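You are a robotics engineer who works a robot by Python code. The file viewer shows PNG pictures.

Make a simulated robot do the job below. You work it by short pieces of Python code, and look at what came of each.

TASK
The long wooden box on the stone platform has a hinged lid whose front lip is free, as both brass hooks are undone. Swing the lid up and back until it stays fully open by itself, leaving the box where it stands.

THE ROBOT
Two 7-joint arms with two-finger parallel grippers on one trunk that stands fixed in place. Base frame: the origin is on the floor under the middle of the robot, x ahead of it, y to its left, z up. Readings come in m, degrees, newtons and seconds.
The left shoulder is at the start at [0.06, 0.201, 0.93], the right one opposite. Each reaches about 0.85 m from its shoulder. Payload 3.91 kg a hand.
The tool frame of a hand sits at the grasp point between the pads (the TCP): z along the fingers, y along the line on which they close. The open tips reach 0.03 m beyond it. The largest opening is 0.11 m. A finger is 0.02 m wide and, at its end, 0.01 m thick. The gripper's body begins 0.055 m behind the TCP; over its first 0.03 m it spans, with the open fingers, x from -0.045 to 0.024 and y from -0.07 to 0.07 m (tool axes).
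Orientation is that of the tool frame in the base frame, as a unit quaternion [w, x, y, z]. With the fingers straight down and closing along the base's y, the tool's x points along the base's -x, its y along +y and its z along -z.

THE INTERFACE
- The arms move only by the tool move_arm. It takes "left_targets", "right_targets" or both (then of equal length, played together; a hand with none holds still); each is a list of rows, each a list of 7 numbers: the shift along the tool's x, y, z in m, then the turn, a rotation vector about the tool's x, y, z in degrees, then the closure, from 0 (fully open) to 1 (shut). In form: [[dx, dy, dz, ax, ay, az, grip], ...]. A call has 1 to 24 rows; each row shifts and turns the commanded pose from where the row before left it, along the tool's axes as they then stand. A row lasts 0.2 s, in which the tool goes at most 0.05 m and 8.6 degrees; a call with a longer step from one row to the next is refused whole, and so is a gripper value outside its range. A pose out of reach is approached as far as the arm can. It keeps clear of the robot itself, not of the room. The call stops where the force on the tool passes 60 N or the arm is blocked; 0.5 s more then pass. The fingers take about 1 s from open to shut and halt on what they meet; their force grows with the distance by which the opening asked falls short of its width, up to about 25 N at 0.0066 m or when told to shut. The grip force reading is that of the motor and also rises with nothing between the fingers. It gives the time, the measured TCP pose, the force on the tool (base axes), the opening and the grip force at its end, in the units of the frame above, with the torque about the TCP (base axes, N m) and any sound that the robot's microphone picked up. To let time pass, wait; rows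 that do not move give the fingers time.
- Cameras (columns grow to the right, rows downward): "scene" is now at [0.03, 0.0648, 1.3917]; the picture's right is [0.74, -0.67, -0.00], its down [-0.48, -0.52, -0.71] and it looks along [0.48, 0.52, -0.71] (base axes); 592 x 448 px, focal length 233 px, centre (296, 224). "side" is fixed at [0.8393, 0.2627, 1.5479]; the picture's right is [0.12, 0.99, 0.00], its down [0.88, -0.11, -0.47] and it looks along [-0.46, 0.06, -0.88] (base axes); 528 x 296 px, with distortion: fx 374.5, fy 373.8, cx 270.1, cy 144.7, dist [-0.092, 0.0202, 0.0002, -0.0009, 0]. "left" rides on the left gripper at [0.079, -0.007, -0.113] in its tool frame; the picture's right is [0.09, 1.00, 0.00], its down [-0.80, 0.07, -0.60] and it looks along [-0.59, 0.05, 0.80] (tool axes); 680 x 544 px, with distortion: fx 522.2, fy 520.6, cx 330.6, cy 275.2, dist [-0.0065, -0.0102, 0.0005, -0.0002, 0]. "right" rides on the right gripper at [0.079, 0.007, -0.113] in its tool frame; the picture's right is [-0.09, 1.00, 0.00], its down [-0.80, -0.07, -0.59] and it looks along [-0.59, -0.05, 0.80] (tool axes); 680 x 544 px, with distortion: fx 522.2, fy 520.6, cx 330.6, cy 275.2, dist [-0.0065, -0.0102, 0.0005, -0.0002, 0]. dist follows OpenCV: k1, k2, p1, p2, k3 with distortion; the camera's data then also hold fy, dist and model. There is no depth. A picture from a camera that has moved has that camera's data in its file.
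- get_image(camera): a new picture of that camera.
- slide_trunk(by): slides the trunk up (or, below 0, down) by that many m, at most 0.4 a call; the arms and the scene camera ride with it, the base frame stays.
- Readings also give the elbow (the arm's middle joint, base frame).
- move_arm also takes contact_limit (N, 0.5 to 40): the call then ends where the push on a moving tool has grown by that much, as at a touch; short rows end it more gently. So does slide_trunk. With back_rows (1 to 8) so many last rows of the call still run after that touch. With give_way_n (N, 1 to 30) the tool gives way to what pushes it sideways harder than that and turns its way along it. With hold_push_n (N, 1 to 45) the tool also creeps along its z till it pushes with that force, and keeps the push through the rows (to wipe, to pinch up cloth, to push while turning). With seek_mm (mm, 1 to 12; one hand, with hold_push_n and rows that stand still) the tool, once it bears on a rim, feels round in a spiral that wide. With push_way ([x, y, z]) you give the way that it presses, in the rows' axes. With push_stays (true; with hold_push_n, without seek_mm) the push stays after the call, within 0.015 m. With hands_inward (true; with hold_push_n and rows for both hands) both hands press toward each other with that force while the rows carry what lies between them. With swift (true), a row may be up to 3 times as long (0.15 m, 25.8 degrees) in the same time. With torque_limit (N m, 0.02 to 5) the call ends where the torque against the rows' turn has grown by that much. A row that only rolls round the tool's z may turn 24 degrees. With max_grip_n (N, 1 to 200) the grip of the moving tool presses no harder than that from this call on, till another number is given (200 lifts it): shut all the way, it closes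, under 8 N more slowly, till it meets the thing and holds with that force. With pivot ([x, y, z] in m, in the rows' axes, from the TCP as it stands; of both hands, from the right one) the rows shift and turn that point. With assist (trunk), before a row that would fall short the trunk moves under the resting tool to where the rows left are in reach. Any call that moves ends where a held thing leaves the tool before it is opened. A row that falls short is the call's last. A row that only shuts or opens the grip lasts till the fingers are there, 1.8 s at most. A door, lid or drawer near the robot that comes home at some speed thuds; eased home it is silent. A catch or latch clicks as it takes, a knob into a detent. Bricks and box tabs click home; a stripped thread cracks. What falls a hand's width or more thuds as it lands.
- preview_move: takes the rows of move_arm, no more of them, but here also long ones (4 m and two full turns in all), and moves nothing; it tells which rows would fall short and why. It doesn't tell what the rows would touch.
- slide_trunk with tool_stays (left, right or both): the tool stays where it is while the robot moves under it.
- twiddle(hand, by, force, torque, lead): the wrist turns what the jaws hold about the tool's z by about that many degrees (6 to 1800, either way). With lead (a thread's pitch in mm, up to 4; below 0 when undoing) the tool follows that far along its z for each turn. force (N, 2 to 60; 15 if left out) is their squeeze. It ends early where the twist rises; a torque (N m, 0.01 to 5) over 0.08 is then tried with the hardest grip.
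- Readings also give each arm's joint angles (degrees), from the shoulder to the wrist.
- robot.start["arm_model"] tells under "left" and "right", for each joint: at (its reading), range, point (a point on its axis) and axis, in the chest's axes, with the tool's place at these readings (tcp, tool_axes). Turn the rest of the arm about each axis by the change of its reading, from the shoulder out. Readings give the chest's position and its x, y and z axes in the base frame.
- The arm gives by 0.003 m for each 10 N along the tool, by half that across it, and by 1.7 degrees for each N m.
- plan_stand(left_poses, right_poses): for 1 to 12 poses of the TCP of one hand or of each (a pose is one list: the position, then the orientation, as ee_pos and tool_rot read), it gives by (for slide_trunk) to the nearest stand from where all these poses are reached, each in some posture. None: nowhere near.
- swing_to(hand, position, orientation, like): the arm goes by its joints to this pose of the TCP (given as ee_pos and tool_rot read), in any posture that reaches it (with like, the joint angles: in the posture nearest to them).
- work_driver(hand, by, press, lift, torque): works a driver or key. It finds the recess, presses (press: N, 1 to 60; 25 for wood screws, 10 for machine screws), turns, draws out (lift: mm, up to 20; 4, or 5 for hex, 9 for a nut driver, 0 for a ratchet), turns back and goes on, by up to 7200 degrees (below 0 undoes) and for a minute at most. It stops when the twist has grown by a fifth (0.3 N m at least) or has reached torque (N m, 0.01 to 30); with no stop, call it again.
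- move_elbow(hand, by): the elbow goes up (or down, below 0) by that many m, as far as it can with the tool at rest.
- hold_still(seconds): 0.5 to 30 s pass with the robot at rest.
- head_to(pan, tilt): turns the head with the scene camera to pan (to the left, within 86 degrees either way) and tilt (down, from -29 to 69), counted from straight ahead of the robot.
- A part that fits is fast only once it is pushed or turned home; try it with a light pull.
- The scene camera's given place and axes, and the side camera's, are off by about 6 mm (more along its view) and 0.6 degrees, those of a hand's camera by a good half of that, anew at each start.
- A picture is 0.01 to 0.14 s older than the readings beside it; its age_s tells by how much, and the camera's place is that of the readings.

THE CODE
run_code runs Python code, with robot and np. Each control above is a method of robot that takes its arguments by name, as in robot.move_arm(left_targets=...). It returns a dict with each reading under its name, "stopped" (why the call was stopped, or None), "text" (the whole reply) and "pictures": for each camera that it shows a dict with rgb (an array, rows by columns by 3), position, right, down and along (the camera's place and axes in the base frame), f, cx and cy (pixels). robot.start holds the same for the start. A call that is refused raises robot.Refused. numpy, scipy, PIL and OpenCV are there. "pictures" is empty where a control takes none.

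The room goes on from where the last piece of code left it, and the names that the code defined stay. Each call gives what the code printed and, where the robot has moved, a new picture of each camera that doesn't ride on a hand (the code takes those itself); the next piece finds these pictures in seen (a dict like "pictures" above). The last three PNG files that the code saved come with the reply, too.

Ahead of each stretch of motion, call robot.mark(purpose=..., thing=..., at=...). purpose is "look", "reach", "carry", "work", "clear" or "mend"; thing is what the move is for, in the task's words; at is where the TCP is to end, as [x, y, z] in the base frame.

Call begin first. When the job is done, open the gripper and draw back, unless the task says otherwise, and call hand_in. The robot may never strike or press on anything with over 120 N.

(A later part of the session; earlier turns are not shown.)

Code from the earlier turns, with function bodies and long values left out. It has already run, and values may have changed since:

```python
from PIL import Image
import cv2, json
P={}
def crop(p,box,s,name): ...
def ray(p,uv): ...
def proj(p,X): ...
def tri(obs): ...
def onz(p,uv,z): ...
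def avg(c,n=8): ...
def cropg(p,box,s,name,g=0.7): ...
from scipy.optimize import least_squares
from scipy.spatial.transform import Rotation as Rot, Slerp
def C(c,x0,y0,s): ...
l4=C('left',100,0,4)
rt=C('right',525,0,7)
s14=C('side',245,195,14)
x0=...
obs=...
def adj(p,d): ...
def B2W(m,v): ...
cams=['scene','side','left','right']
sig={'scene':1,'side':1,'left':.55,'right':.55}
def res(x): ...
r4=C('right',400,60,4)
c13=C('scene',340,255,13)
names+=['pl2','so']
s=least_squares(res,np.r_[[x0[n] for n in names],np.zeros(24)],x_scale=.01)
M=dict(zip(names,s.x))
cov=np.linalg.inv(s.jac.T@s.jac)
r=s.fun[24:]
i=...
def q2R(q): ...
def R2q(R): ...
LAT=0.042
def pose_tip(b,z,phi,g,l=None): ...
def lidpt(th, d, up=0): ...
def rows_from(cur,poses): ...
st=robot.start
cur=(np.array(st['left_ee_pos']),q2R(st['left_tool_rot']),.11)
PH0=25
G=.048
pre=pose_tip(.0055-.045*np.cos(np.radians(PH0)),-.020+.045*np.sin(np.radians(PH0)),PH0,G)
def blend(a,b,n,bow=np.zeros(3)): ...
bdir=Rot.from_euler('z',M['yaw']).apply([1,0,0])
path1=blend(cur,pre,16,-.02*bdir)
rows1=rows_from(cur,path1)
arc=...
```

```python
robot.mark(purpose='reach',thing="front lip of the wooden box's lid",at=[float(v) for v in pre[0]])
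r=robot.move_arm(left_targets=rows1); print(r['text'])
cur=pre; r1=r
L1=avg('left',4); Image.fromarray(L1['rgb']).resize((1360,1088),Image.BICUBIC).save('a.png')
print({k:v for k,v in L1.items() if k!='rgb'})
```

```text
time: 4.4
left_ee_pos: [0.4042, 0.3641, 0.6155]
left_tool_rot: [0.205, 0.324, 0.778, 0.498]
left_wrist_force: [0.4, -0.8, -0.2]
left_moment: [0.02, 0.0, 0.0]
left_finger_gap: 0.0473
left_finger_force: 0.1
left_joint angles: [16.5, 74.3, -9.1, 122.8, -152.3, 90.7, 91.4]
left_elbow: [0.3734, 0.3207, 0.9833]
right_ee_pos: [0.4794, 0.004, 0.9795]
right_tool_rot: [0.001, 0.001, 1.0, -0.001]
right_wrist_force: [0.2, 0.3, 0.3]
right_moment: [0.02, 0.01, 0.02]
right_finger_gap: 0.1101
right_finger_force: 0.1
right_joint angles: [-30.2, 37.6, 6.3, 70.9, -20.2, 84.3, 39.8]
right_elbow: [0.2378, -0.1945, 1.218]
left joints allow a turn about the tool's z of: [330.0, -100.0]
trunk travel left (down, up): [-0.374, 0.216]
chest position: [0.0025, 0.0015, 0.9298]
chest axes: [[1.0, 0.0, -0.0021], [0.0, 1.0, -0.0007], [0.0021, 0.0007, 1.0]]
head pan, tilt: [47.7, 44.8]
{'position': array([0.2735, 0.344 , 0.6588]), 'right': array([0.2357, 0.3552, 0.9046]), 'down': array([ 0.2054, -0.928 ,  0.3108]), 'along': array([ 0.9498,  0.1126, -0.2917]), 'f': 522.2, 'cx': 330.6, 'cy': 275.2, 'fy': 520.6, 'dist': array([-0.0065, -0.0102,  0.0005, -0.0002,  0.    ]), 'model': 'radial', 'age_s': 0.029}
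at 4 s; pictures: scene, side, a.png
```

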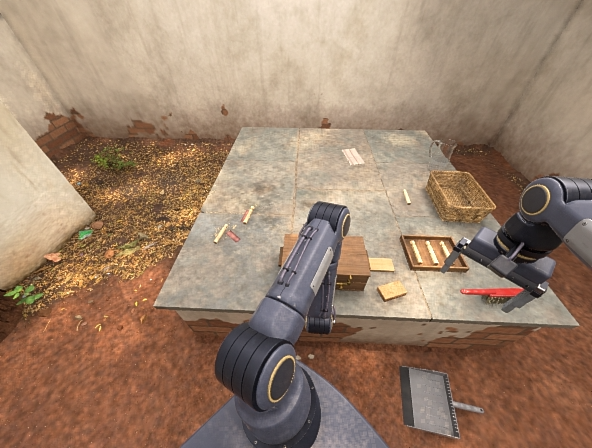

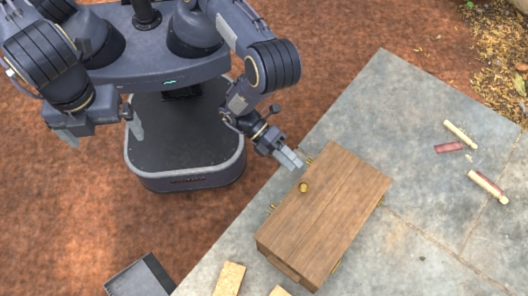

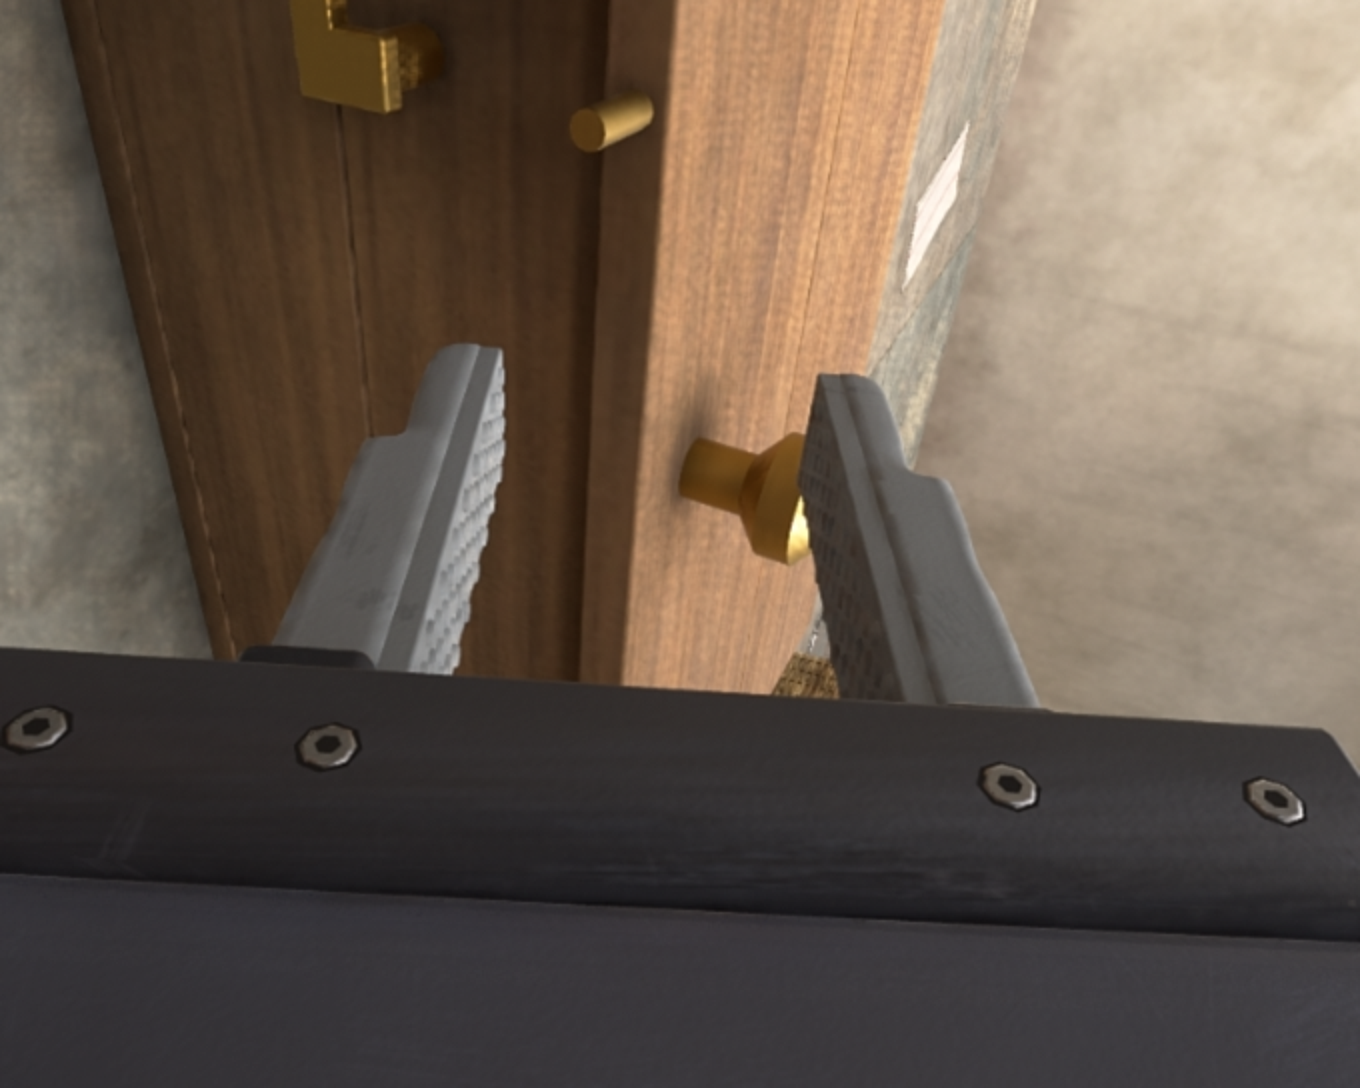

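```python
c2=C('L1',0,0,2)
P['L1']=L1
TP={'left':(np.array(st['left_ee_pos']),q2R(st['left_tool_rot']),st['left_finger_gap']),'L1':(np.array(r1['left_ee_pos']),q2R(r1['left_tool_rot']),r1['left_finger_gap'])}
rr=robot.get_image(camera='left'); print({k:v for k,v in rr.items() if k not in('pictures','text')})
if 'left_ee_pos' in rr: TP['L1']=(np.array(rr['left_ee_pos']),q2R(rr['left_tool_rot']),rr['left_finger_gap'])
for k in TP: print(k,TP[k][1].inv().apply(P[k]['position']-TP[k][0]))
obs2=obs+[(lambda m:(m['pb'],m['pl'],m['pz']),[c2(588,130)]),(lambda m:(0,m['pl'],m['pz']),[c2(637,115)]),(lambda m:(m['kb'],0,m['kz']),[c2(793,499)])]
lines=[(lambda m:(0,0),[c2(678,0),c2(622,685),l4(853,0),l4(158,661),rt(1085,205)]),
(lambda m:(0,-m['T']),[c2(612,0),c2(581,680),l4(830,0),l4(300,513)]),
(lambda m:(m['D'],0),[c2(944,0),c2(868,360)]),
(lambda m:(m['ov'],-m['H']),[c2(63,0),c2(212,655),rt(695,0)])]
fing=[('L1',1,-1,c2(501,349)[1]),('L1',1,1,c2(820,375)[1]),('L1',-1,1,c2(800,482)[1]),('left',1,-1,np.array([147,166.5])),('left',-1,-1,np.array([153.5,216])),('left',1,1,np.array([507,194.5])),('left',-1,1,np.array([492,244]))]
names2=names+['fw','fl','fg']; x02=dict(M,fw=.01,fl=.03,fg=0)
def camsQ(x):
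    Q={};r=[]
    for i,c in enumerate(cams):
        d=x[len(names2)+6*i:][:6]
        r+=list(d[:3]/(.004*sig[c]))+list(d[3:]/(np.radians(.4)*sig[c]))
        if c=='left':
            for k in TP: Q[k]=adj(P[k],np.r_[TP[k][1].apply(d[:3]),TP[k][1].apply(d[3:])])
        else: Q[c]=adj(P[c],d)
    return Q,r
def res2(x):
    m=dict(zip(names2,x)); Q,r=camsQ(x)
    for f,os_ in obs2:
        X=B2W(m,f(m))
        for c,uv in os_: r+=list((proj(Q[c],X)[0]-uv)/(1. if c=='L1' else .5))
    for f,os_ in lines:
        b,z=f(m); A=B2W(m,(b,-.1,z)); Bq=B2W(m,(b,.1,z))
        for c,uv in os_:
            o,v=ray(Q[c],uv); n=np.cross(A-o,Bq-o); n/=np.linalg.norm(n); r.append(n@v*Q[c]['f']/.8)
    for c,sx,sy,uv in fing:
        p,R,g=TP[c]; X=p+R.apply([sx*m['fw'],sy*(g/2+m['fg']),m['fl']]); r+=list((proj(Q[c],X)[0]-uv)/1.5)
    r+=[(m['hz']+m['T'])/.003,(m['fw']-.01)/.001,(m['fl']-.03)/.001,m['fg']/.0007]
    return np.array(r)
s2=least_squares(res2,np.r_[[x02[n] for n in names2],np.zeros(24)],x_scale=.01)
M2=dict(zip(names2,s2.x)); cov=np.linalg.inv(s2.jac.T@s2.jac)
for i,n in enumerate(names2): print(n,round(M2[n],4),round(cov[i,i]**.5,4))
print(s2.cost,len(s2.fun)); print(s2.x[len(names2):].reshape(4,6)); print(np.round(s2.fun[-40:],1))
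```

```text
{'stopped': None, 'taken': ''}
left [ 0.0798 -0.0057 -0.1149]
L1 [ 0.0782 -0.0058 -0.1149]
x 0.4682 0.001
y 0.3688 0.0005
z 0.5915 0.0004
yaw 0.786 0.0022
L 0.179 0.0004
D 0.2068 0.0006
H 0.1403 0.0018
ov 0.0093 0.0011
T 0.0105 0.0003
kb 0.028 0.0004
kz 0.0243 0.0005
kt 0.0344 0.0012
hb 0.2111 0.0009
hz -0.0111 0.002
hl1 0.0905 0.001
hl2 0.1288 0.001
pl 0.0795 0.0005
pb -0.0152 0.0004
pz -0.0055 0.0003
sb 0.1038 0.0004
pl2 0.1 0.0005
so 0.0001 0.0006
fw 0.0091 0.0002
fl 0.0289 0.0008
fg 0.0005 0.0003
49.142106011240834 136
[[ 0.0021 -0.0004 -0.0012 -0.0029  0.0011 -0.0004]
 [-0.0021 -0.0002 -0.0048 -0.0039 -0.      0.0032]
 [ 0.0016 -0.0005 -0.0011 -0.0012 -0.003   0.0024]
 [-0.0014  0.0035  0.0018  0.0056 -0.0006  0.0062]]
[-0.1  0.   1.1  1.5 -0.7 -1.3  0.1  1.1  0.4  0.3  0.3 -0.2  1.2 -0.4
  0.8 -2.5 -1.3 -0.1  1.1  0.2 -1.   0.5  0.4 -1.3 -0.3 -1.7 -0.1 -4.
 -0.5  1.2 -0.1  2.9  0.3  1.1 -0.2  0.5 -0.2 -0.9 -1.1  0.8]
at 4 s; pictures: none, as the robot has not moved
```

```python
def camR(p): return Rot.from_matrix(np.c_[p['right'],p['down'],p['along']])
Rct=camR(P['left']).inv()*TP['left'][1]; pct=camR(P['left']).inv().apply(TP['left'][0]-P['left']['position'])
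def tool_from_cam(p): return p['position']+camR(p).apply(pct), camR(p)*Rct
pp,RR=tool_from_cam(L1); print(pp,cur[0],(RR.inv()*cur[1]).as_rotvec(degrees=True),(RR.inv()*TP['L1'][1]).as_rotvec(degrees=True))
TP['L1']=(pp,RR,.048)
s2=least_squares(res2,s2.x,x_scale=.01)
M2=dict(zip(names2,s2.x)); print({k:round(v,4) for k,v in M2.items()},s2.cost); print(s2.x[len(names2):].reshape(4,6)); print(np.round(s2.fun[-40:],1))
def W2B(m,X): return Rot.from_euler('z',m['yaw']).inv().apply(X-np.array([m['x'],m['y'],m['z']]))
print('tip',W2B(M2,pp+RR.apply([0,-.024,.03])),'cmd',W2B(M2,cur[0]+cur[1].apply([0,-.024,.03])))
```

```text
[0.4053 0.3631 0.6155] [0.4052 0.3614 0.6142] [ 0.1822 -0.1048 -0.1885] [ 0.0236 -0.0782  0.0342]
{'x': np.float64(0.4689), 'y': np.float64(0.3686), 'z': np.float64(0.5914), 'yaw': np.float64(0.7857), 'L': np.float64(0.1791), 'D': np.float64(0.2067), 'H': np.float64(0.1405), 'ov': np.float64(0.0094), 'T': np.float64(0.0105), 'kb': np.float64(0.028), 'kz': np.float64(0.0243), 'kt': np.float64(0.0344), 'hb': np.float64(0.2111), 'hz': np.float64(-0.0111), 'hl1': np.float64(0.0905), 'hl2': np.float64(0.1287), 'pl': np.float64(0.0795), 'pb': np.float64(-0.0152), 'pz': np.float64(-0.0055), 'sb': np.float64(0.1038), 'pl2': np.float64(0.1), 'so': np.float64(0.0001), 'fw': np.float64(0.0092), 'fl': np.float64(0.029), 'fg': np.float64(0.0003)} 37.12884023447129
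[[ 0.0024 -0.0005 -0.0013 -0.003   0.0009 -0.0008]
 [-0.0018 -0.0003 -0.0048 -0.0041 -0.0005  0.0029]
 [ 0.001  -0.0004 -0.0008 -0.0006 -0.0032  0.0028]
 [-0.0011  0.0034  0.0018  0.0053 -0.0009  0.0058]]
[-0.1  0.   1.   1.4 -0.7 -1.3  0.1  1.   0.5  0.2  0.3 -0.2  1.2 -0.3
  0.7 -2.4 -1.3 -0.2  1.   0.2 -1.   0.5  0.   0.1 -0.2 -0.3 -0.  -2.4
 -0.3 -0.1  0.1  2.2  0.4 -0.2 -0.2 -0.2 -0.2 -0.8 -1.   0.5]
tip [-0.0316  0.0413 -0.0103] cmd [-0.0331  0.04   -0.0116]
at 4 s; pictures: none, as the robot has not moved
```

```python
M=dict(M2); LAT=.04
eng=pose_tip(.0060,-.018,PH0,G)
path=[(cur[0]+(eng[0]-cur[0])*t,eng[1],G) for t in (.3,.6,.85,1)]
robot.mark(purpose='reach',thing="front lip of the wooden box's lid",at=[float(v) for v in eng[0]])
r=robot.move_arm(left_targets=rows_from(cur,path),contact_limit=3); print(r['text'][:420],r['stopped'])
cur=eng
def tipnow(r):
    return W2B(M,np.array(r['left_ee_pos'])+q2R(r['left_tool_rot']).apply([0,-r['left_finger_gap']/2,.03]))
print(tipnow(r))
dL=s2.x[len(names2):].reshape(4,6)[2]
def leftpic(n=3):
    p=avg('left',n); pp,RR=tool_from_cam(p); return adj(p,np.r_[RR.apply(dL[:3]),RR.apply(dL[3:])]),pp,RR
L2,pp,RR=leftpic(); print(W2B(M,pp+RR.apply([0,-.024,.03])))
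im=cv2.resize(L2['rgb'],None,fx=2,fy=2,interpolation=cv2.INTER_CUBIC)
for b,z,col in [(0,0,(0,255,0)),(0,-M['T'],(0,255,255)),(M['ov'],-M['H'],(255,0,0))]:
    for l in np.arange(-.1,.12,.01):
        u=proj(L2,B2W(M,(b,l,z)))[0]*2+.5; cv2.circle(im,tuple(int(round(v)) for v in u),2,col,-1)
Image.fromarray(im).save('a.png')
```

```text
time: 6.3
left_ee_pos: [0.4332, 0.3889, 0.609]
left_tool_rot: [0.205, 0.324, 0.778, 0.498]
left_wrist_force: [-0.5, -0.1, -0.1]
left_moment: [-0.04, 0.02, -0.01]
left_finger_gap: 0.0473
left_finger_force: 0.1
left_joint angles: [17.9, 72.4, -10.9, 117.2, -154.7, 83.8, 89.2]
left_elbow: [0.3659, 0.3299, 0.9908]
right_ee_pos: [0.4794, 0.004, 0.9795]
right_tool_rot: [0.001, 0.001, 1.0, -0.001]
right_wrist_force: [-0.7,  None
[ 0.0064  0.0397 -0.0164]
[ 0.0069  0.0396 -0.0163]
at 6 s; pictures: scene, side, a.png
```

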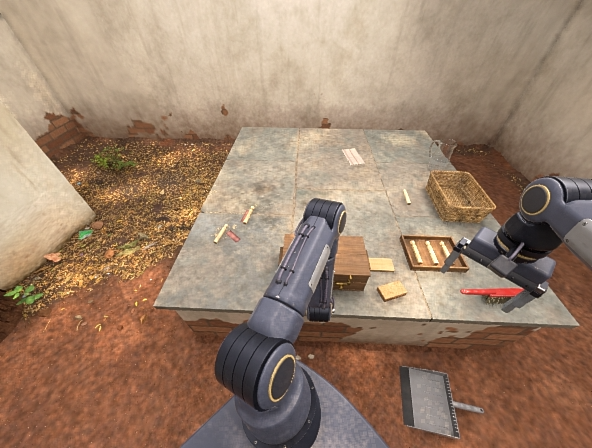

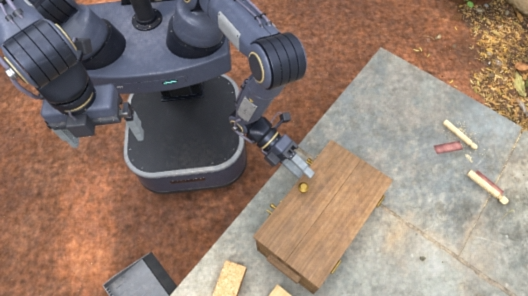

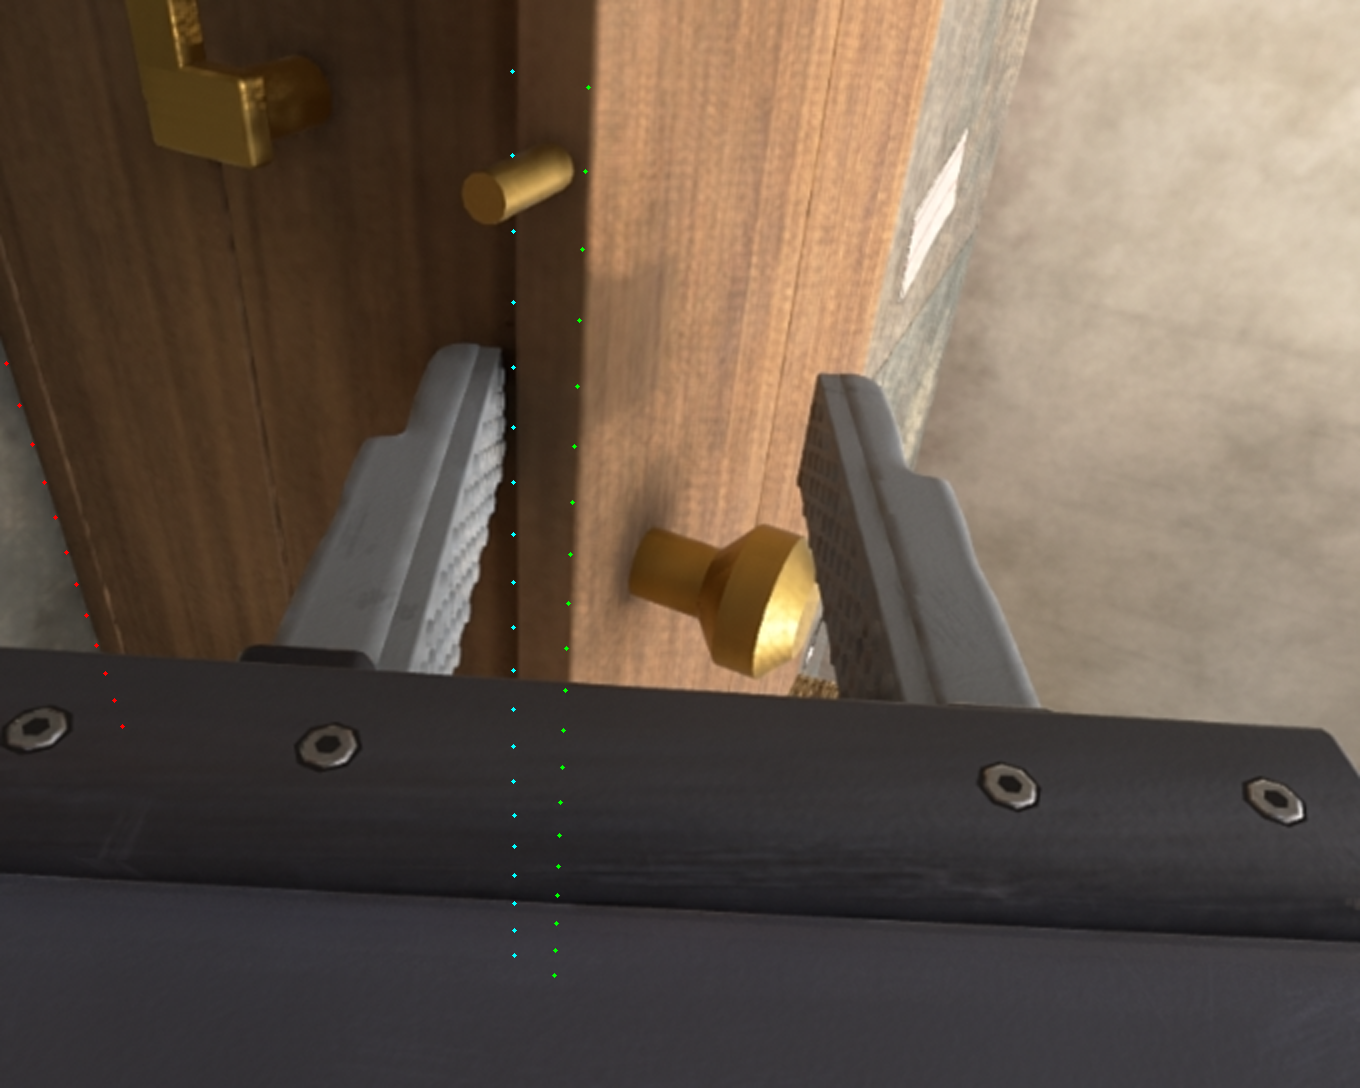

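```python
seq=[(-.3,.0063,25),(1.8,.0068,25),(4.5,.0085,25),(8,.012,25),(12,.0155,25.5),(17,.019,26.5),(22,.0225,28),(27,.026,29.5),(30,.028,30.5)]
path=[pose_tip(*lidpt(th,d),ph,G) for th,d,ph in seq]
robot.mark(purpose='work',thing="hinged lid of the wooden box",at=[float(v) for v in path[-1][0]])
r=robot.move_arm(left_targets=rows_from(cur,path)); print(r['text'][:330],r['stopped'])
cur=path[-1]; print(tipnow(r),lidpt(30,.028))
L3,pp,RR=leftpic(); Image.fromarray(L3['rgb']).resize((1360,1088),Image.BICUBIC).save('a.png')
Q,_=camsQ(s2.x)
def overlay(c,th,box,s_,name):
    p=avg(c,4); im=cv2.resize(p['rgb'][box[1]:box[3],box[0]:box[2]],None,fx=s_,fy=s_,interpolation=cv2.INTER_CUBIC)
    q=adj(p,s2.x[len(names2):].reshape(4,6)[cams.index(c)])
    def dot(X,col):
        u=(proj(q,B2W(M,X))[0]+.5-np.array(box[:2]))*s_; cv2.circle(im,tuple(int(round(v)) for v in u),3,col,-1)
    for l in (-M['L'],M['L']):
        for t in np.atleast_1d(th):
            b,z=lidpt(t,0,M['T']); dot((b,l,z),(0,255,0))
        for b in (M['ov'],M['D']):
            for z in (-M['T'],-M['H']): dot((b,l,z),(255,0,0))
    Image.fromarray(im).save(name); return q
overlay('side',30,(235,115,435,296),5,'b.png');
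```

```text
time: 8.6
left_ee_pos: [0.4669, 0.4249, 0.71]
left_tool_rot: [0.19, 0.331, 0.802, 0.459]
left_wrist_force: [-1.5, -0.2, -0.9]
left_moment: [-0.07, 0.04, -0.01]
left_finger_gap: 0.0479
left_finger_force: 1.2
left_joint angles: [15.1, 47.8, -11.6, 121.6, -152.3, 60.8, 78.0]
left_elbow: [0.3032, 0.3367, 1.1221]
right_ee_pos: [0.479 None
[0.0522 0.0412 0.0828] (np.float64(0.05284107333711906), np.float64(0.08098352230775997))
at 9 s; pictures: scene, side, a.png, b.png
```

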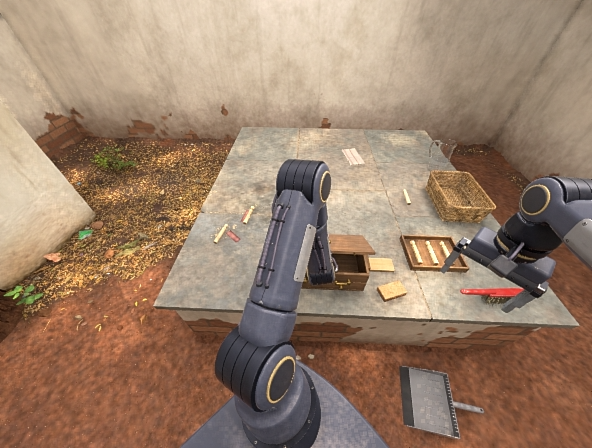

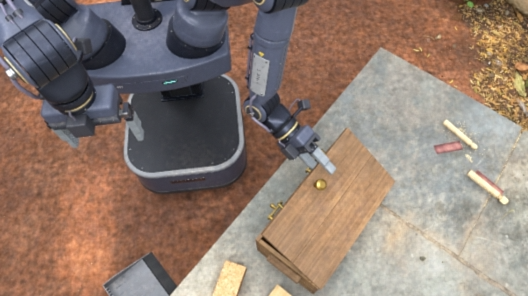

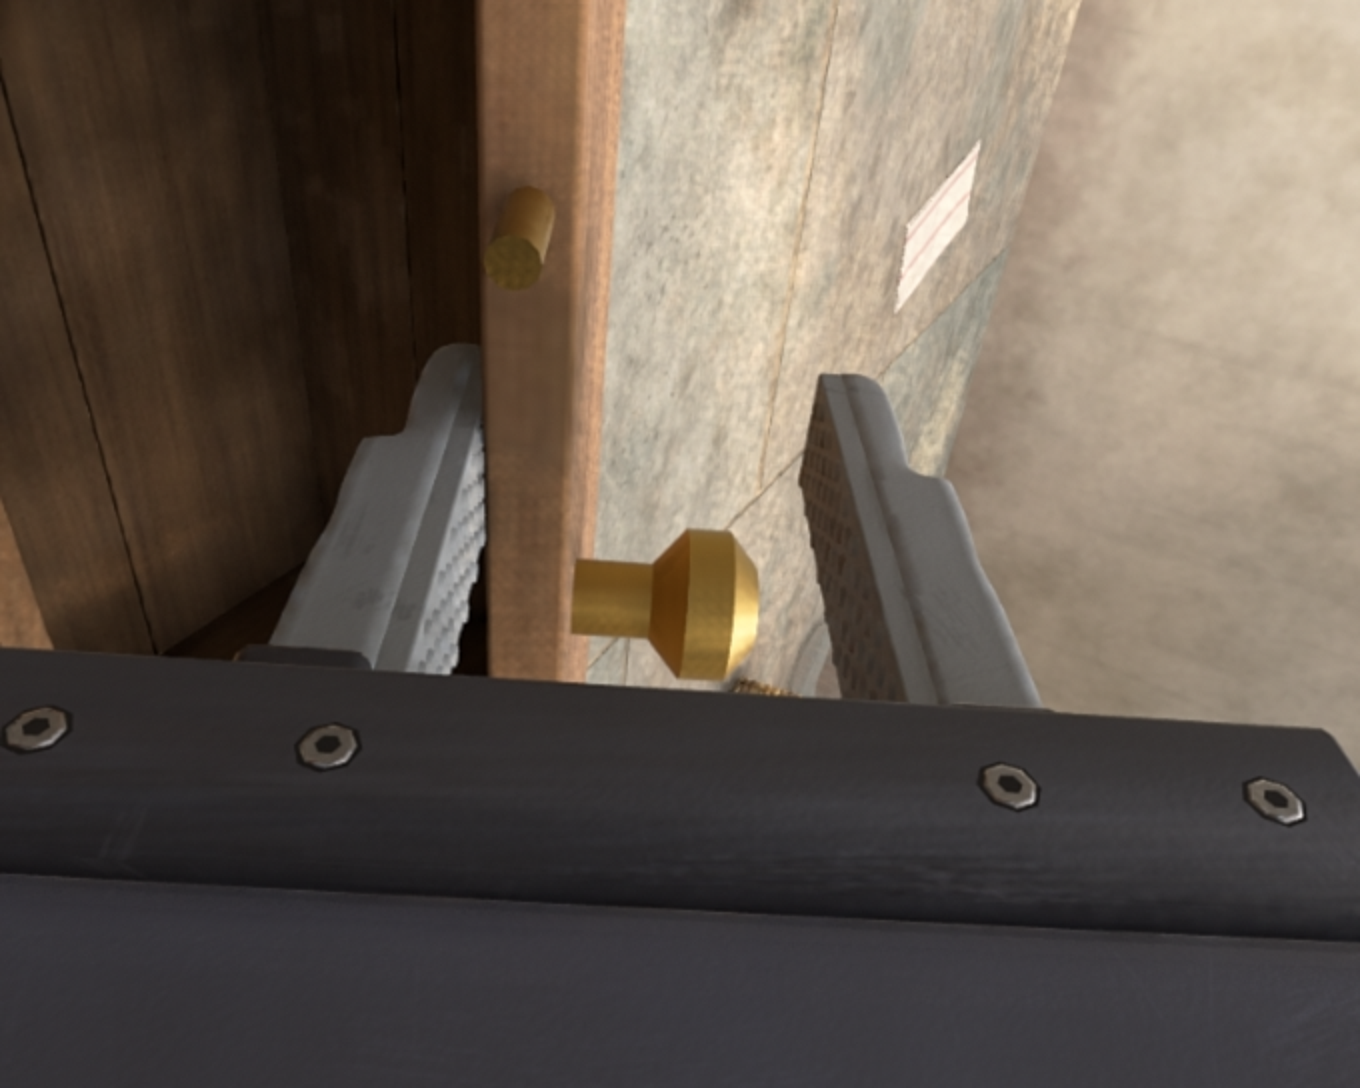

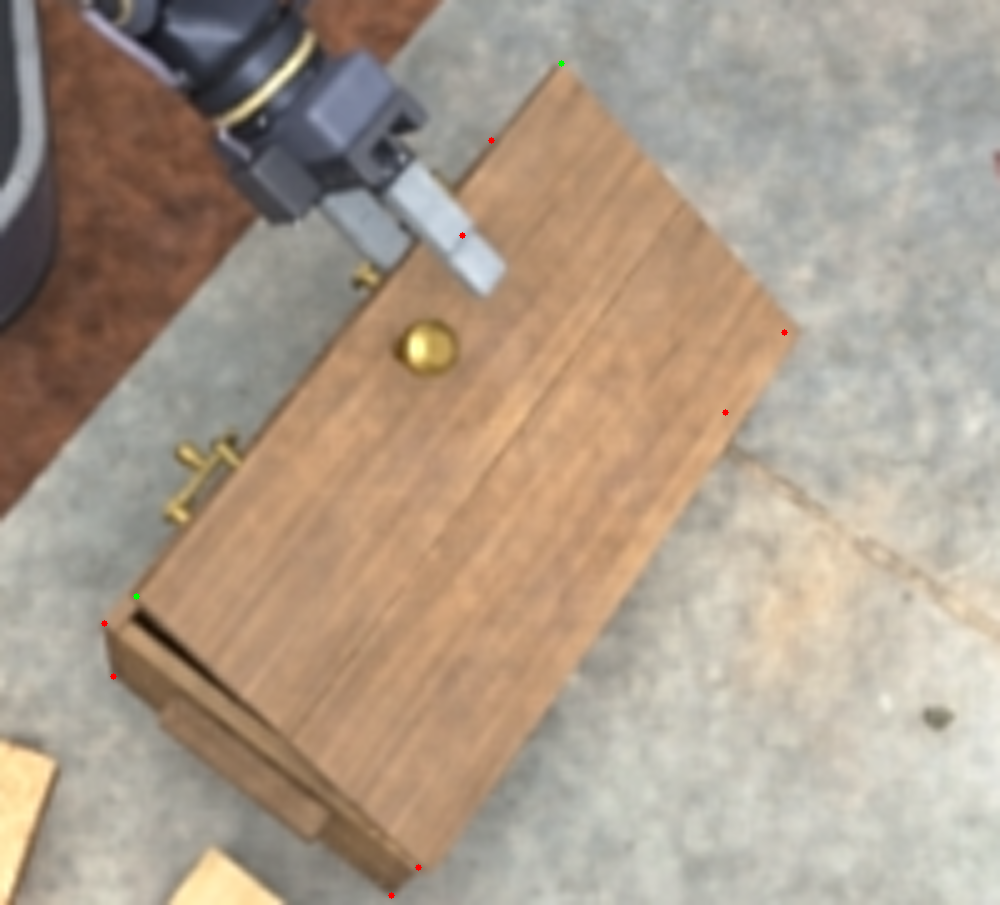

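```python
ths=[33,38,44,50,56,62,68,74,79,84,88,91,93]
seq=[(t,np.interp(t,[30,80],[.028,.052]),np.interp(t,[30,80,93],[30.5,39,48])) for t in ths]
for t,d,ph in seq: a=np.radians(t-ph); print(t,round(G-d*np.sin(a)-M['T']*np.cos(a),4),end='; ')
path=[pose_tip(*lidpt(th,d),ph,G) for th,d,ph in seq]
rows=rows_from(cur,path); pv=robot.preview_move(left_targets=rows)['text']; print(pv)
assert 'every row is in reach' in pv
robot.mark(purpose='work',thing="hinged lid of the wooden box",at=[float(v) for v in path[-1][0]])
r=robot.move_arm(left_targets=rows); print(r['text'],r['stopped'])
cur=path[-1]; print(tipnow(r),lidpt(93,.052))
L4,pp,RR=leftpic(); Image.fromarray(L4['rgb']).resize((1360,1088),Image.BICUBIC).save('a.png')
overlay('side',93,(235,115,475,296),5,'b.png');
```

```text
33 0.0365; 38 0.0342; 44 0.031; 50 0.0275; 56 0.0237; 62 0.0195; 68 0.0152; 74 0.0106; 79 0.0067; 84 0.0053; 88 0.0046; 91 0.0041; 93 0.0038; every row is in reach
time: 11.5
left_ee_pos: [0.594, 0.5508, 0.779]
left_tool_rot: [0.139, 0.358, 0.862, 0.332]
left_wrist_force: [-0.9, 0.0, 2.4]
left_moment: [0.0, 0.0, 0.03]
left_finger_gap: 0.0474
left_finger_force: 0.6
left_joint angles: [-5.7, 60.1, -65.6, 78.8, -108.0, -18.3, 53.8]
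left_elbow: [0.3498, 0.2313, 1.0963]
right_ee_pos: [0.4793, 0.004, 0.9796]
right_tool_rot: [0.001, 0.001, 1.0, -0.001]
right_wrist_force: [-0.3, -0.3, -0.2]
right_moment: [0.0, -0.01, -0.02]
right_finger_gap: 0.1101
right_finger_force: 0.1
right_joint angles: [-30.2, 37.5, 6.3, 71.0, -20.2, 84.3, 39.9]
right_elbow: [0.2374, -0.1959, 1.2188]
left joints allow a turn about the tool's z of: [260.0, -120.0]
trunk travel left (down, up): [-0.374, 0.216]
chest position: [0.0022, 0.0008, 0.9292]
chest axes: [[1.0, 0.0, -0.0024], [0.0, 1.0, -0.0009], [0.0024, 0.0009, 1.0]]
head pan, tilt: [47.7, 44.8] None
[0.2199 0.0402 0.1495] (np.float64(0.22005907837036515), np.float64(0.14775748498732263))
at 12 s; pictures: scene, side, a.png, b.png
```

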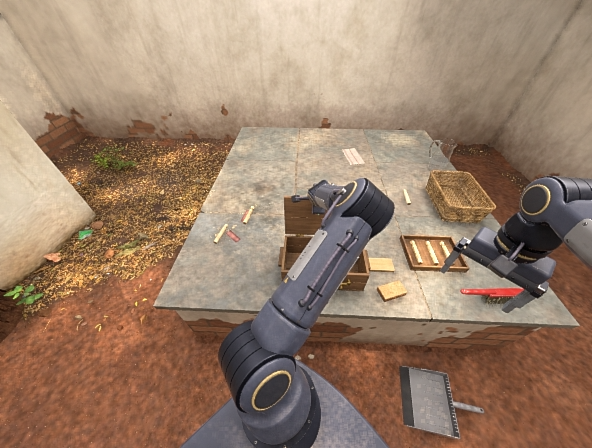

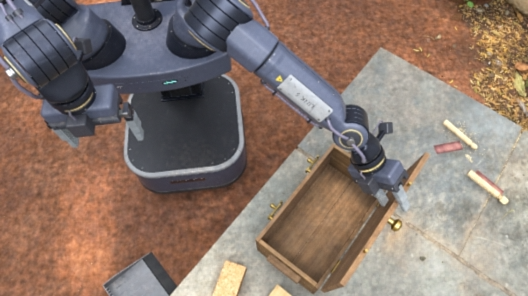

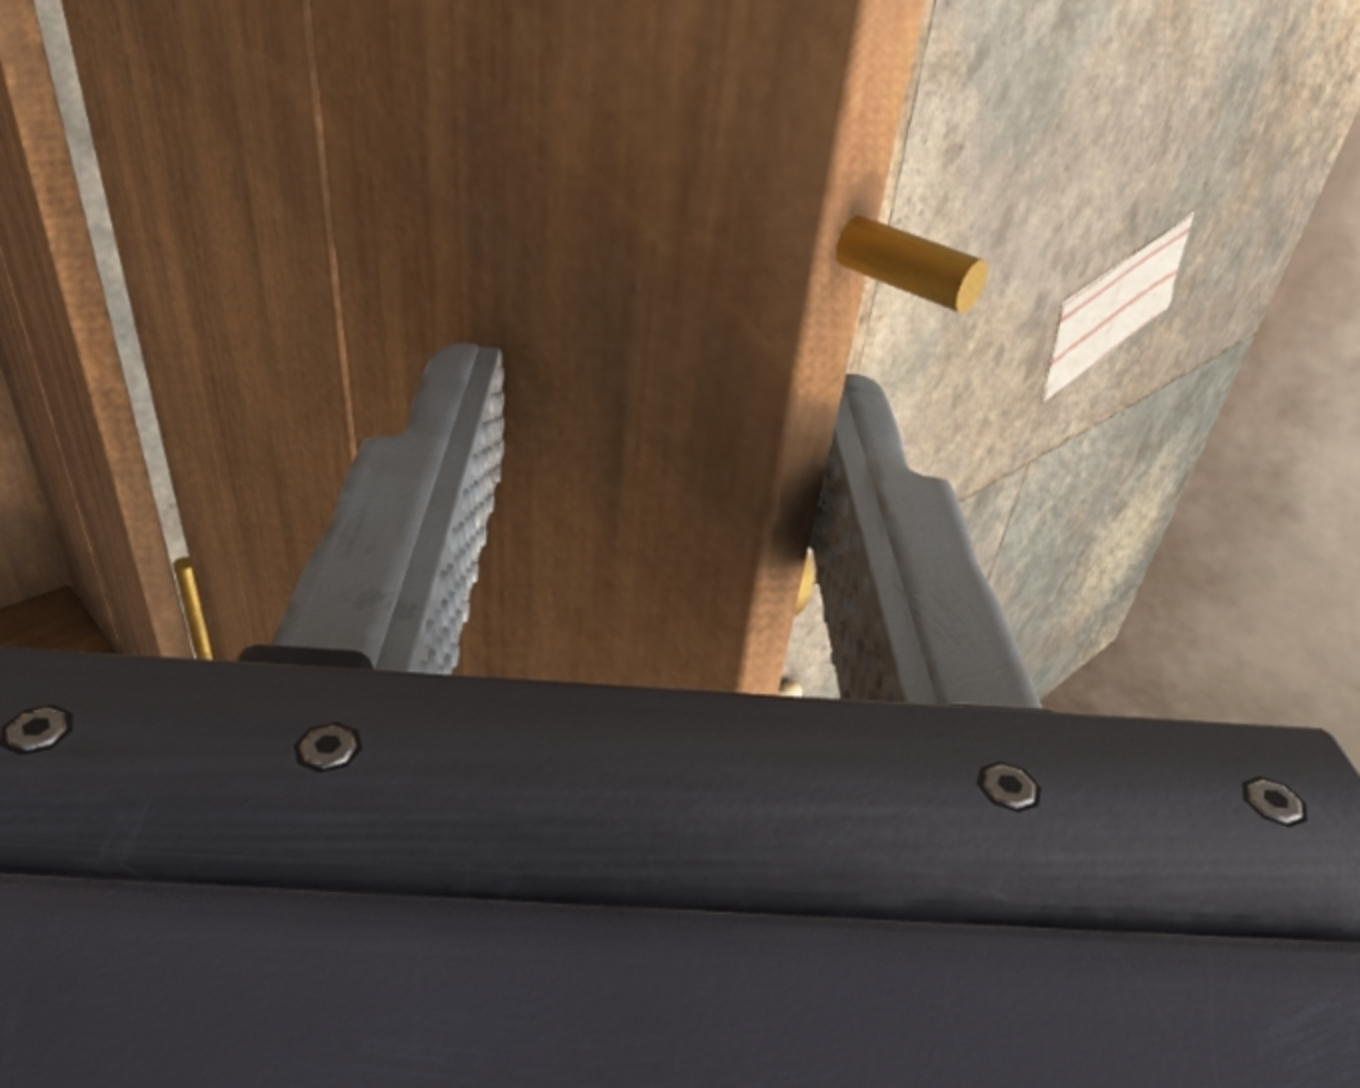

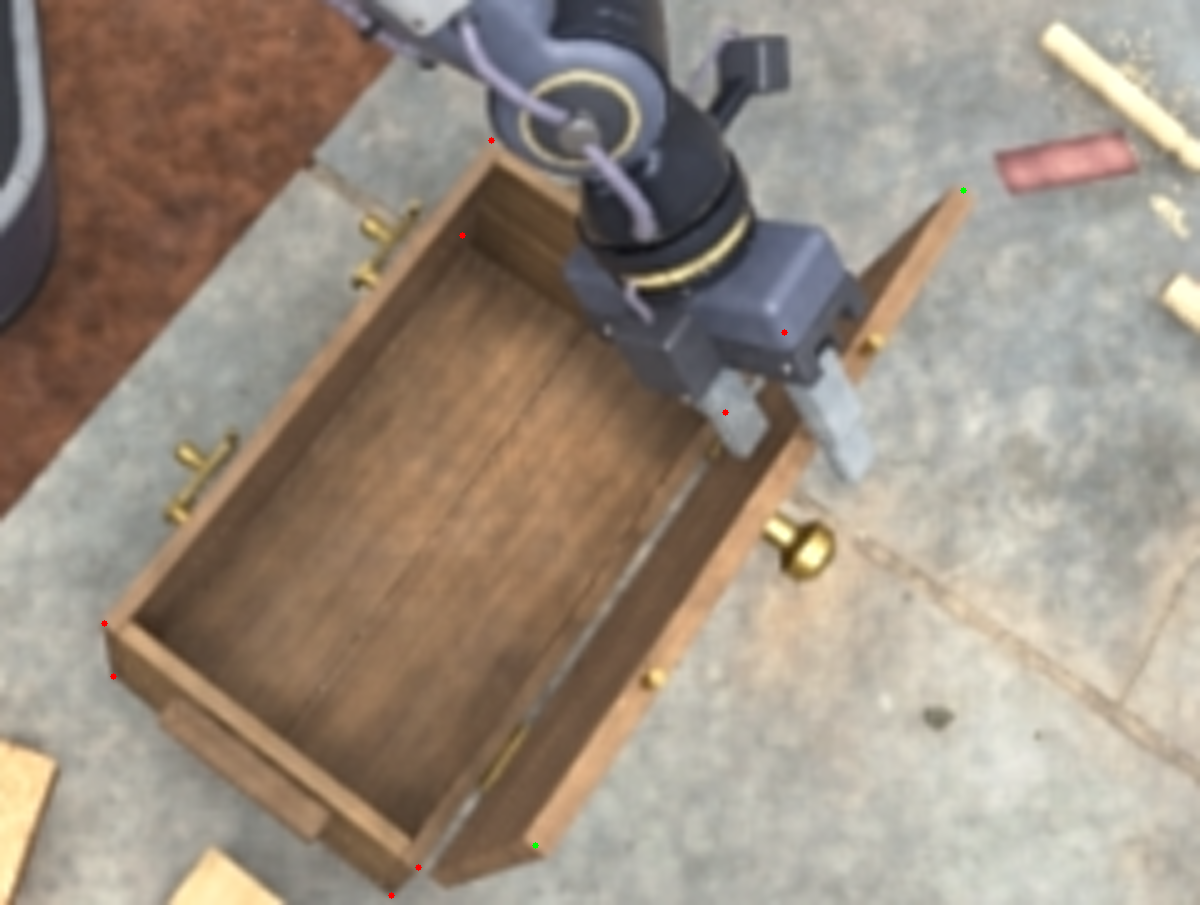

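```python
def on_l(p,uv2,l):
    o,v=ray(p,np.array(uv2)/2-.5); ob=W2B(M,o); vb=W2B(M,o+v)-ob; return ob+vb*(l-ob[1])/vb[1]
def ang(X): return np.degrees(np.arctan2(X[2]-M['hz'],M['hb']-X[0])),np.hypot(X[2]-M['hz'],M['hb']-X[0])
for nm,uv in [('pinbase',(856,242)),('pintip',(972,286))]:
    X=on_l(L4,uv,M['pl']); print(nm,X,ang(X),RR.inv().apply(B2W(M,X)-pp))
print(ang(np.array([0,0,M['pz']])),ang(np.array([M['pb'],0,M['pz']])))
print('hinge',on_l(L4,(183,565),-M['hl1']))
X=on_l(L3,(513,263),M['pl']); print(X,ang(X))
X=on_l(L2,(484,198),M['pl']); print(X,ang(X))
```

```text
pinbase [0.2365 0.0795 0.1976] (np.float64(96.92200510997964), np.float64(0.2102861096524181)) [0.0392 0.0203 0.0035]
pintip [0.2376 0.0795 0.2131] (np.float64(96.74949139985158), np.float64(0.225741899352429)) [ 0.0391  0.0315 -0.0071]
(np.float64(1.5160547860443687), np.float64(0.21119001956424835)) (np.float64(1.4140861788056087), np.float64(0.22641532587428947))
hinge [ 0.2126 -0.0905 -0.0122]
[0.0199 0.0795 0.1091] (np.float64(32.15579977359594), np.float64(0.22586511345828864))
[-0.0149  0.0795 -0.0053] (np.float64(1.4730030472012228), np.float64(0.22611678956380954))
at 12 s; pictures: none, as the robot has not moved
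```

```python
def pose_far(th,phi,g,e):
    b,z=lidpt(th,0,M['T']); ph=np.radians(phi)
    b+=e*np.cos(ph)-g*np.sin(ph); z+=-e*np.sin(ph)-g*np.cos(ph)
    return pose_tip(b,z,phi,g),ang(np.array([b,0,z]))
# match the present commanded pose
f=least_squares(lambda x:(pose_far(x[0],48,G,x[1])[0][0]-cur[0])*1e3,[95,.023]); print(f.x,f.cost)
n=15; ts=np.linspace(0,1,n+1)[1:]
pl_=[pose_far(f.x[0]+(116-f.x[0])*t,48+14*t,G+(.11-G)*t,f.x[1]-.003*t) for t in ts]
path=[p for p,a in pl_]; print(np.round([a[0] for p,a in pl_],1))
rows=rows_from(cur,path)
for i in range(n-1): rows[i][6]=rows[i+1][6]
pv=robot.preview_move(left_targets=rows)['text']; print(pv)
assert 'every row is in reach' in pv and max(a[0] for p,a in pl_)<100
robot.mark(purpose='work',thing="hinged lid of the wooden box",at=[float(v) for v in path[-1][0]])
r=robot.move_arm(left_targets=rows); print(r['text'],r['stopped'])
cur=path[-1]
L5,pp,RR=leftpic(); Image.fromarray(L5['rgb']).resize((1360,1088),Image.BICUBIC).save('a.png')
overlay('side',[100,105,110,115,120],(235,115,475,296),5,'b.png');
```

```text
[94.5682  0.025 ] 0.0
[93.7 94.2 94.6 95.  95.4 95.8 96.2 96.5 96.8 97.1 97.3 97.5 97.7 97.8
 97.9]
every row is in reach
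time: 15.4
left_ee_pos: [0.6251, 0.5816, 0.7484]
left_tool_rot: [0.094, 0.37, 0.896, 0.226]
left_wrist_force: [-0.6, 0.3, -0.4]
left_moment: [-0.01, 0.01, 0.02]
left_finger_gap: 0.1101
left_finger_force: 0.0
left_joint angles: [6.1, 71.3, -74.6, 52.4, -119.4, -45.4, 77.7]
left_elbow: [0.3776, 0.2708, 1.0184]
right_ee_pos: [0.4794, 0.0042, 0.9795]
right_tool_rot: [0.001, 0.001, 1.0, -0.001]
right_wrist_force: [0.8, -0.2, -0.6]
right_moment: [-0.01, 0.02, 0.01]
right_finger_gap: 0.1101
right_finger_force: 0.1
right_joint angles: [-30.3, 37.5, 6.3, 70.9, -20.2, 84.3, 39.9]
right_elbow: [0.2374, -0.1959, 1.2188]
left joints allow a turn about the tool's z of: [260.0, -90.0]
trunk travel left (down, up): [-0.374, 0.216]
chest position: [0.0024, 0.0009, 0.9292]
chest axes: [[1.0, 0.0, -0.0025], [0.0, 1.0, -0.001], [0.0025, 0.001, 1.0]]
head pan, tilt: [47.7, 44.8] None
at 15 s; pictures: scene, side, a.png, b.png
```

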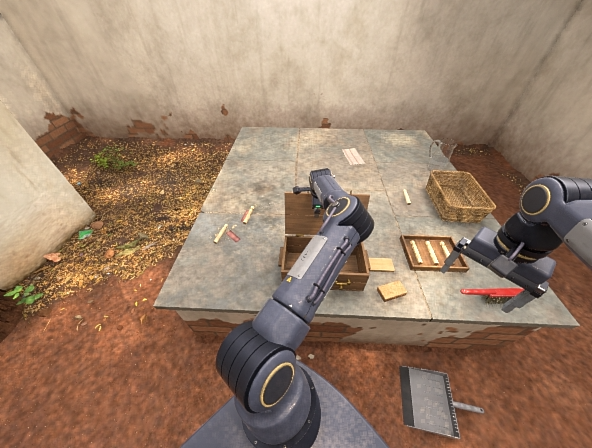

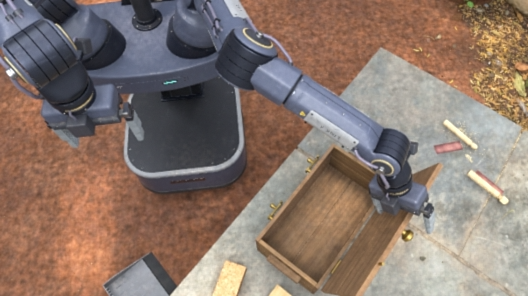

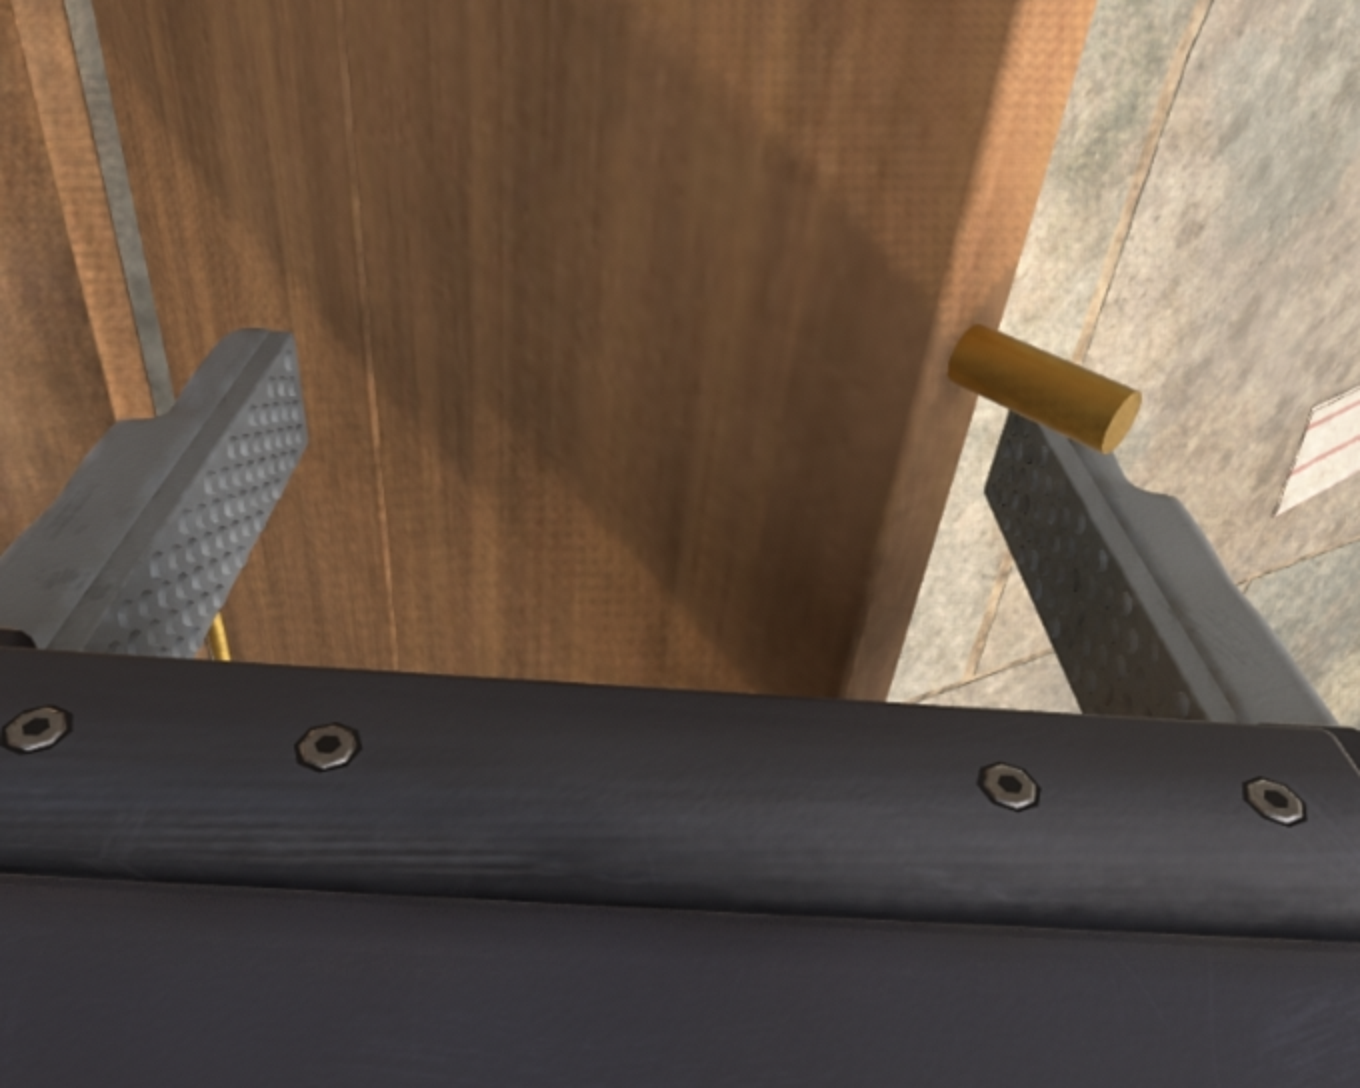

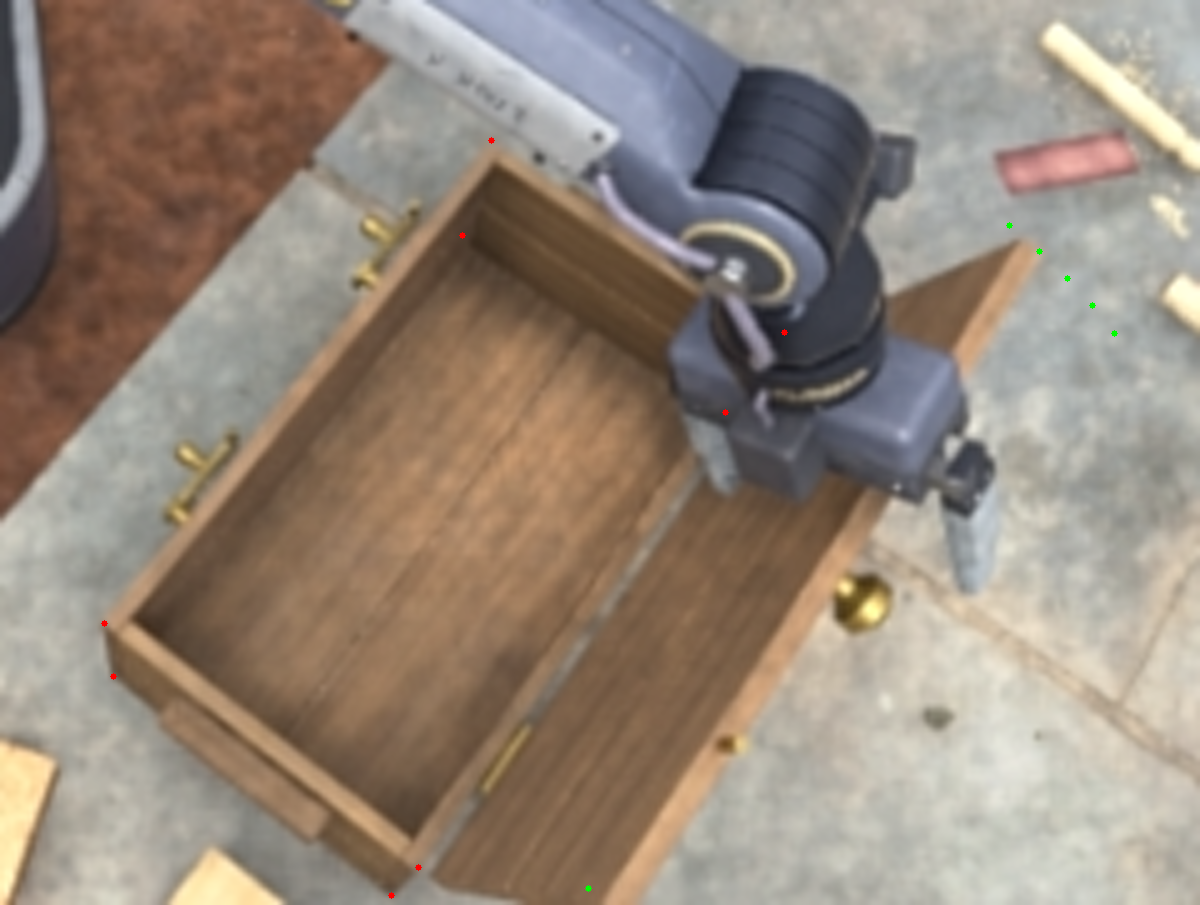

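```python
X=on_l(L5,(1122,421),M['pl']); print('lid angle',ang(X)[0]-1.45)
end=(cur[0]-.10*bdir+np.array([0,0,.17]),cur[1],.11)
path=blend(cur,end,8); rows=rows_from(cur,path)
pv=robot.preview_move(left_targets=rows)['text']; print(pv)
assert 'every row is in reach' in pv
robot.mark(purpose='clear',thing="hinged lid of the wooden box",at=[float(v) for v in end[0]])
r=robot.move_arm(left_targets=rows); print(r['text'],r['stopped']); cur=end
overlay('side',[105],(235,115,475,296),5,'b.png'); overlay('scene',[105],(200,150,480,320),4,'c.png')
Image.fromarray(avg('left',1)['rgb']).save('a.png')
```

```text
lid angle 105.36651265232317
every row is in reach
time: 17.4
left_ee_pos: [0.5527, 0.5101, 0.9194]
left_tool_rot: [0.094, 0.37, 0.896, 0.226]
left_wrist_force: [0.3, -0.4, -0.1]
left_moment: [0.01, -0.02, 0.01]
left_finger_gap: 0.1101
left_finger_force: 0.0
left_joint angles: [-20.2, 54.0, -89.5, 75.4, -128.4, -53.5, 74.6]
left_elbow: [0.3188, 0.1803, 1.1486]
right_ee_pos: [0.4779, 0.0027, 0.9802]
right_tool_rot: [0.001, 0.001, 1.0, -0.001]
right_wrist_force: [-1.3, -0.7, 0.5]
right_moment: [-0.03, 0.02, 0.0]
right_finger_gap: 0.1101
right_finger_force: 0.0
right_joint angles: [-30.2, 37.5, 6.3, 70.9, -20.2, 84.3, 39.8]
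right_elbow: [0.2381, -0.1962, 1.2186]
left joints allow a turn about the tool's z of: [260.0, -100.0]
trunk travel left (down, up): [-0.374, 0.216]
chest position: [0.0021, 0.0006, 0.9292]
chest axes: [[1.0, 0.0, -0.0023], [0.0, 1.0, -0.0007], [0.0023, 0.0007, 1.0]]
head pan, tilt: [47.7, 44.8] None
at 17 s; pictures: scene, side, b.png, c.png, a.png
```

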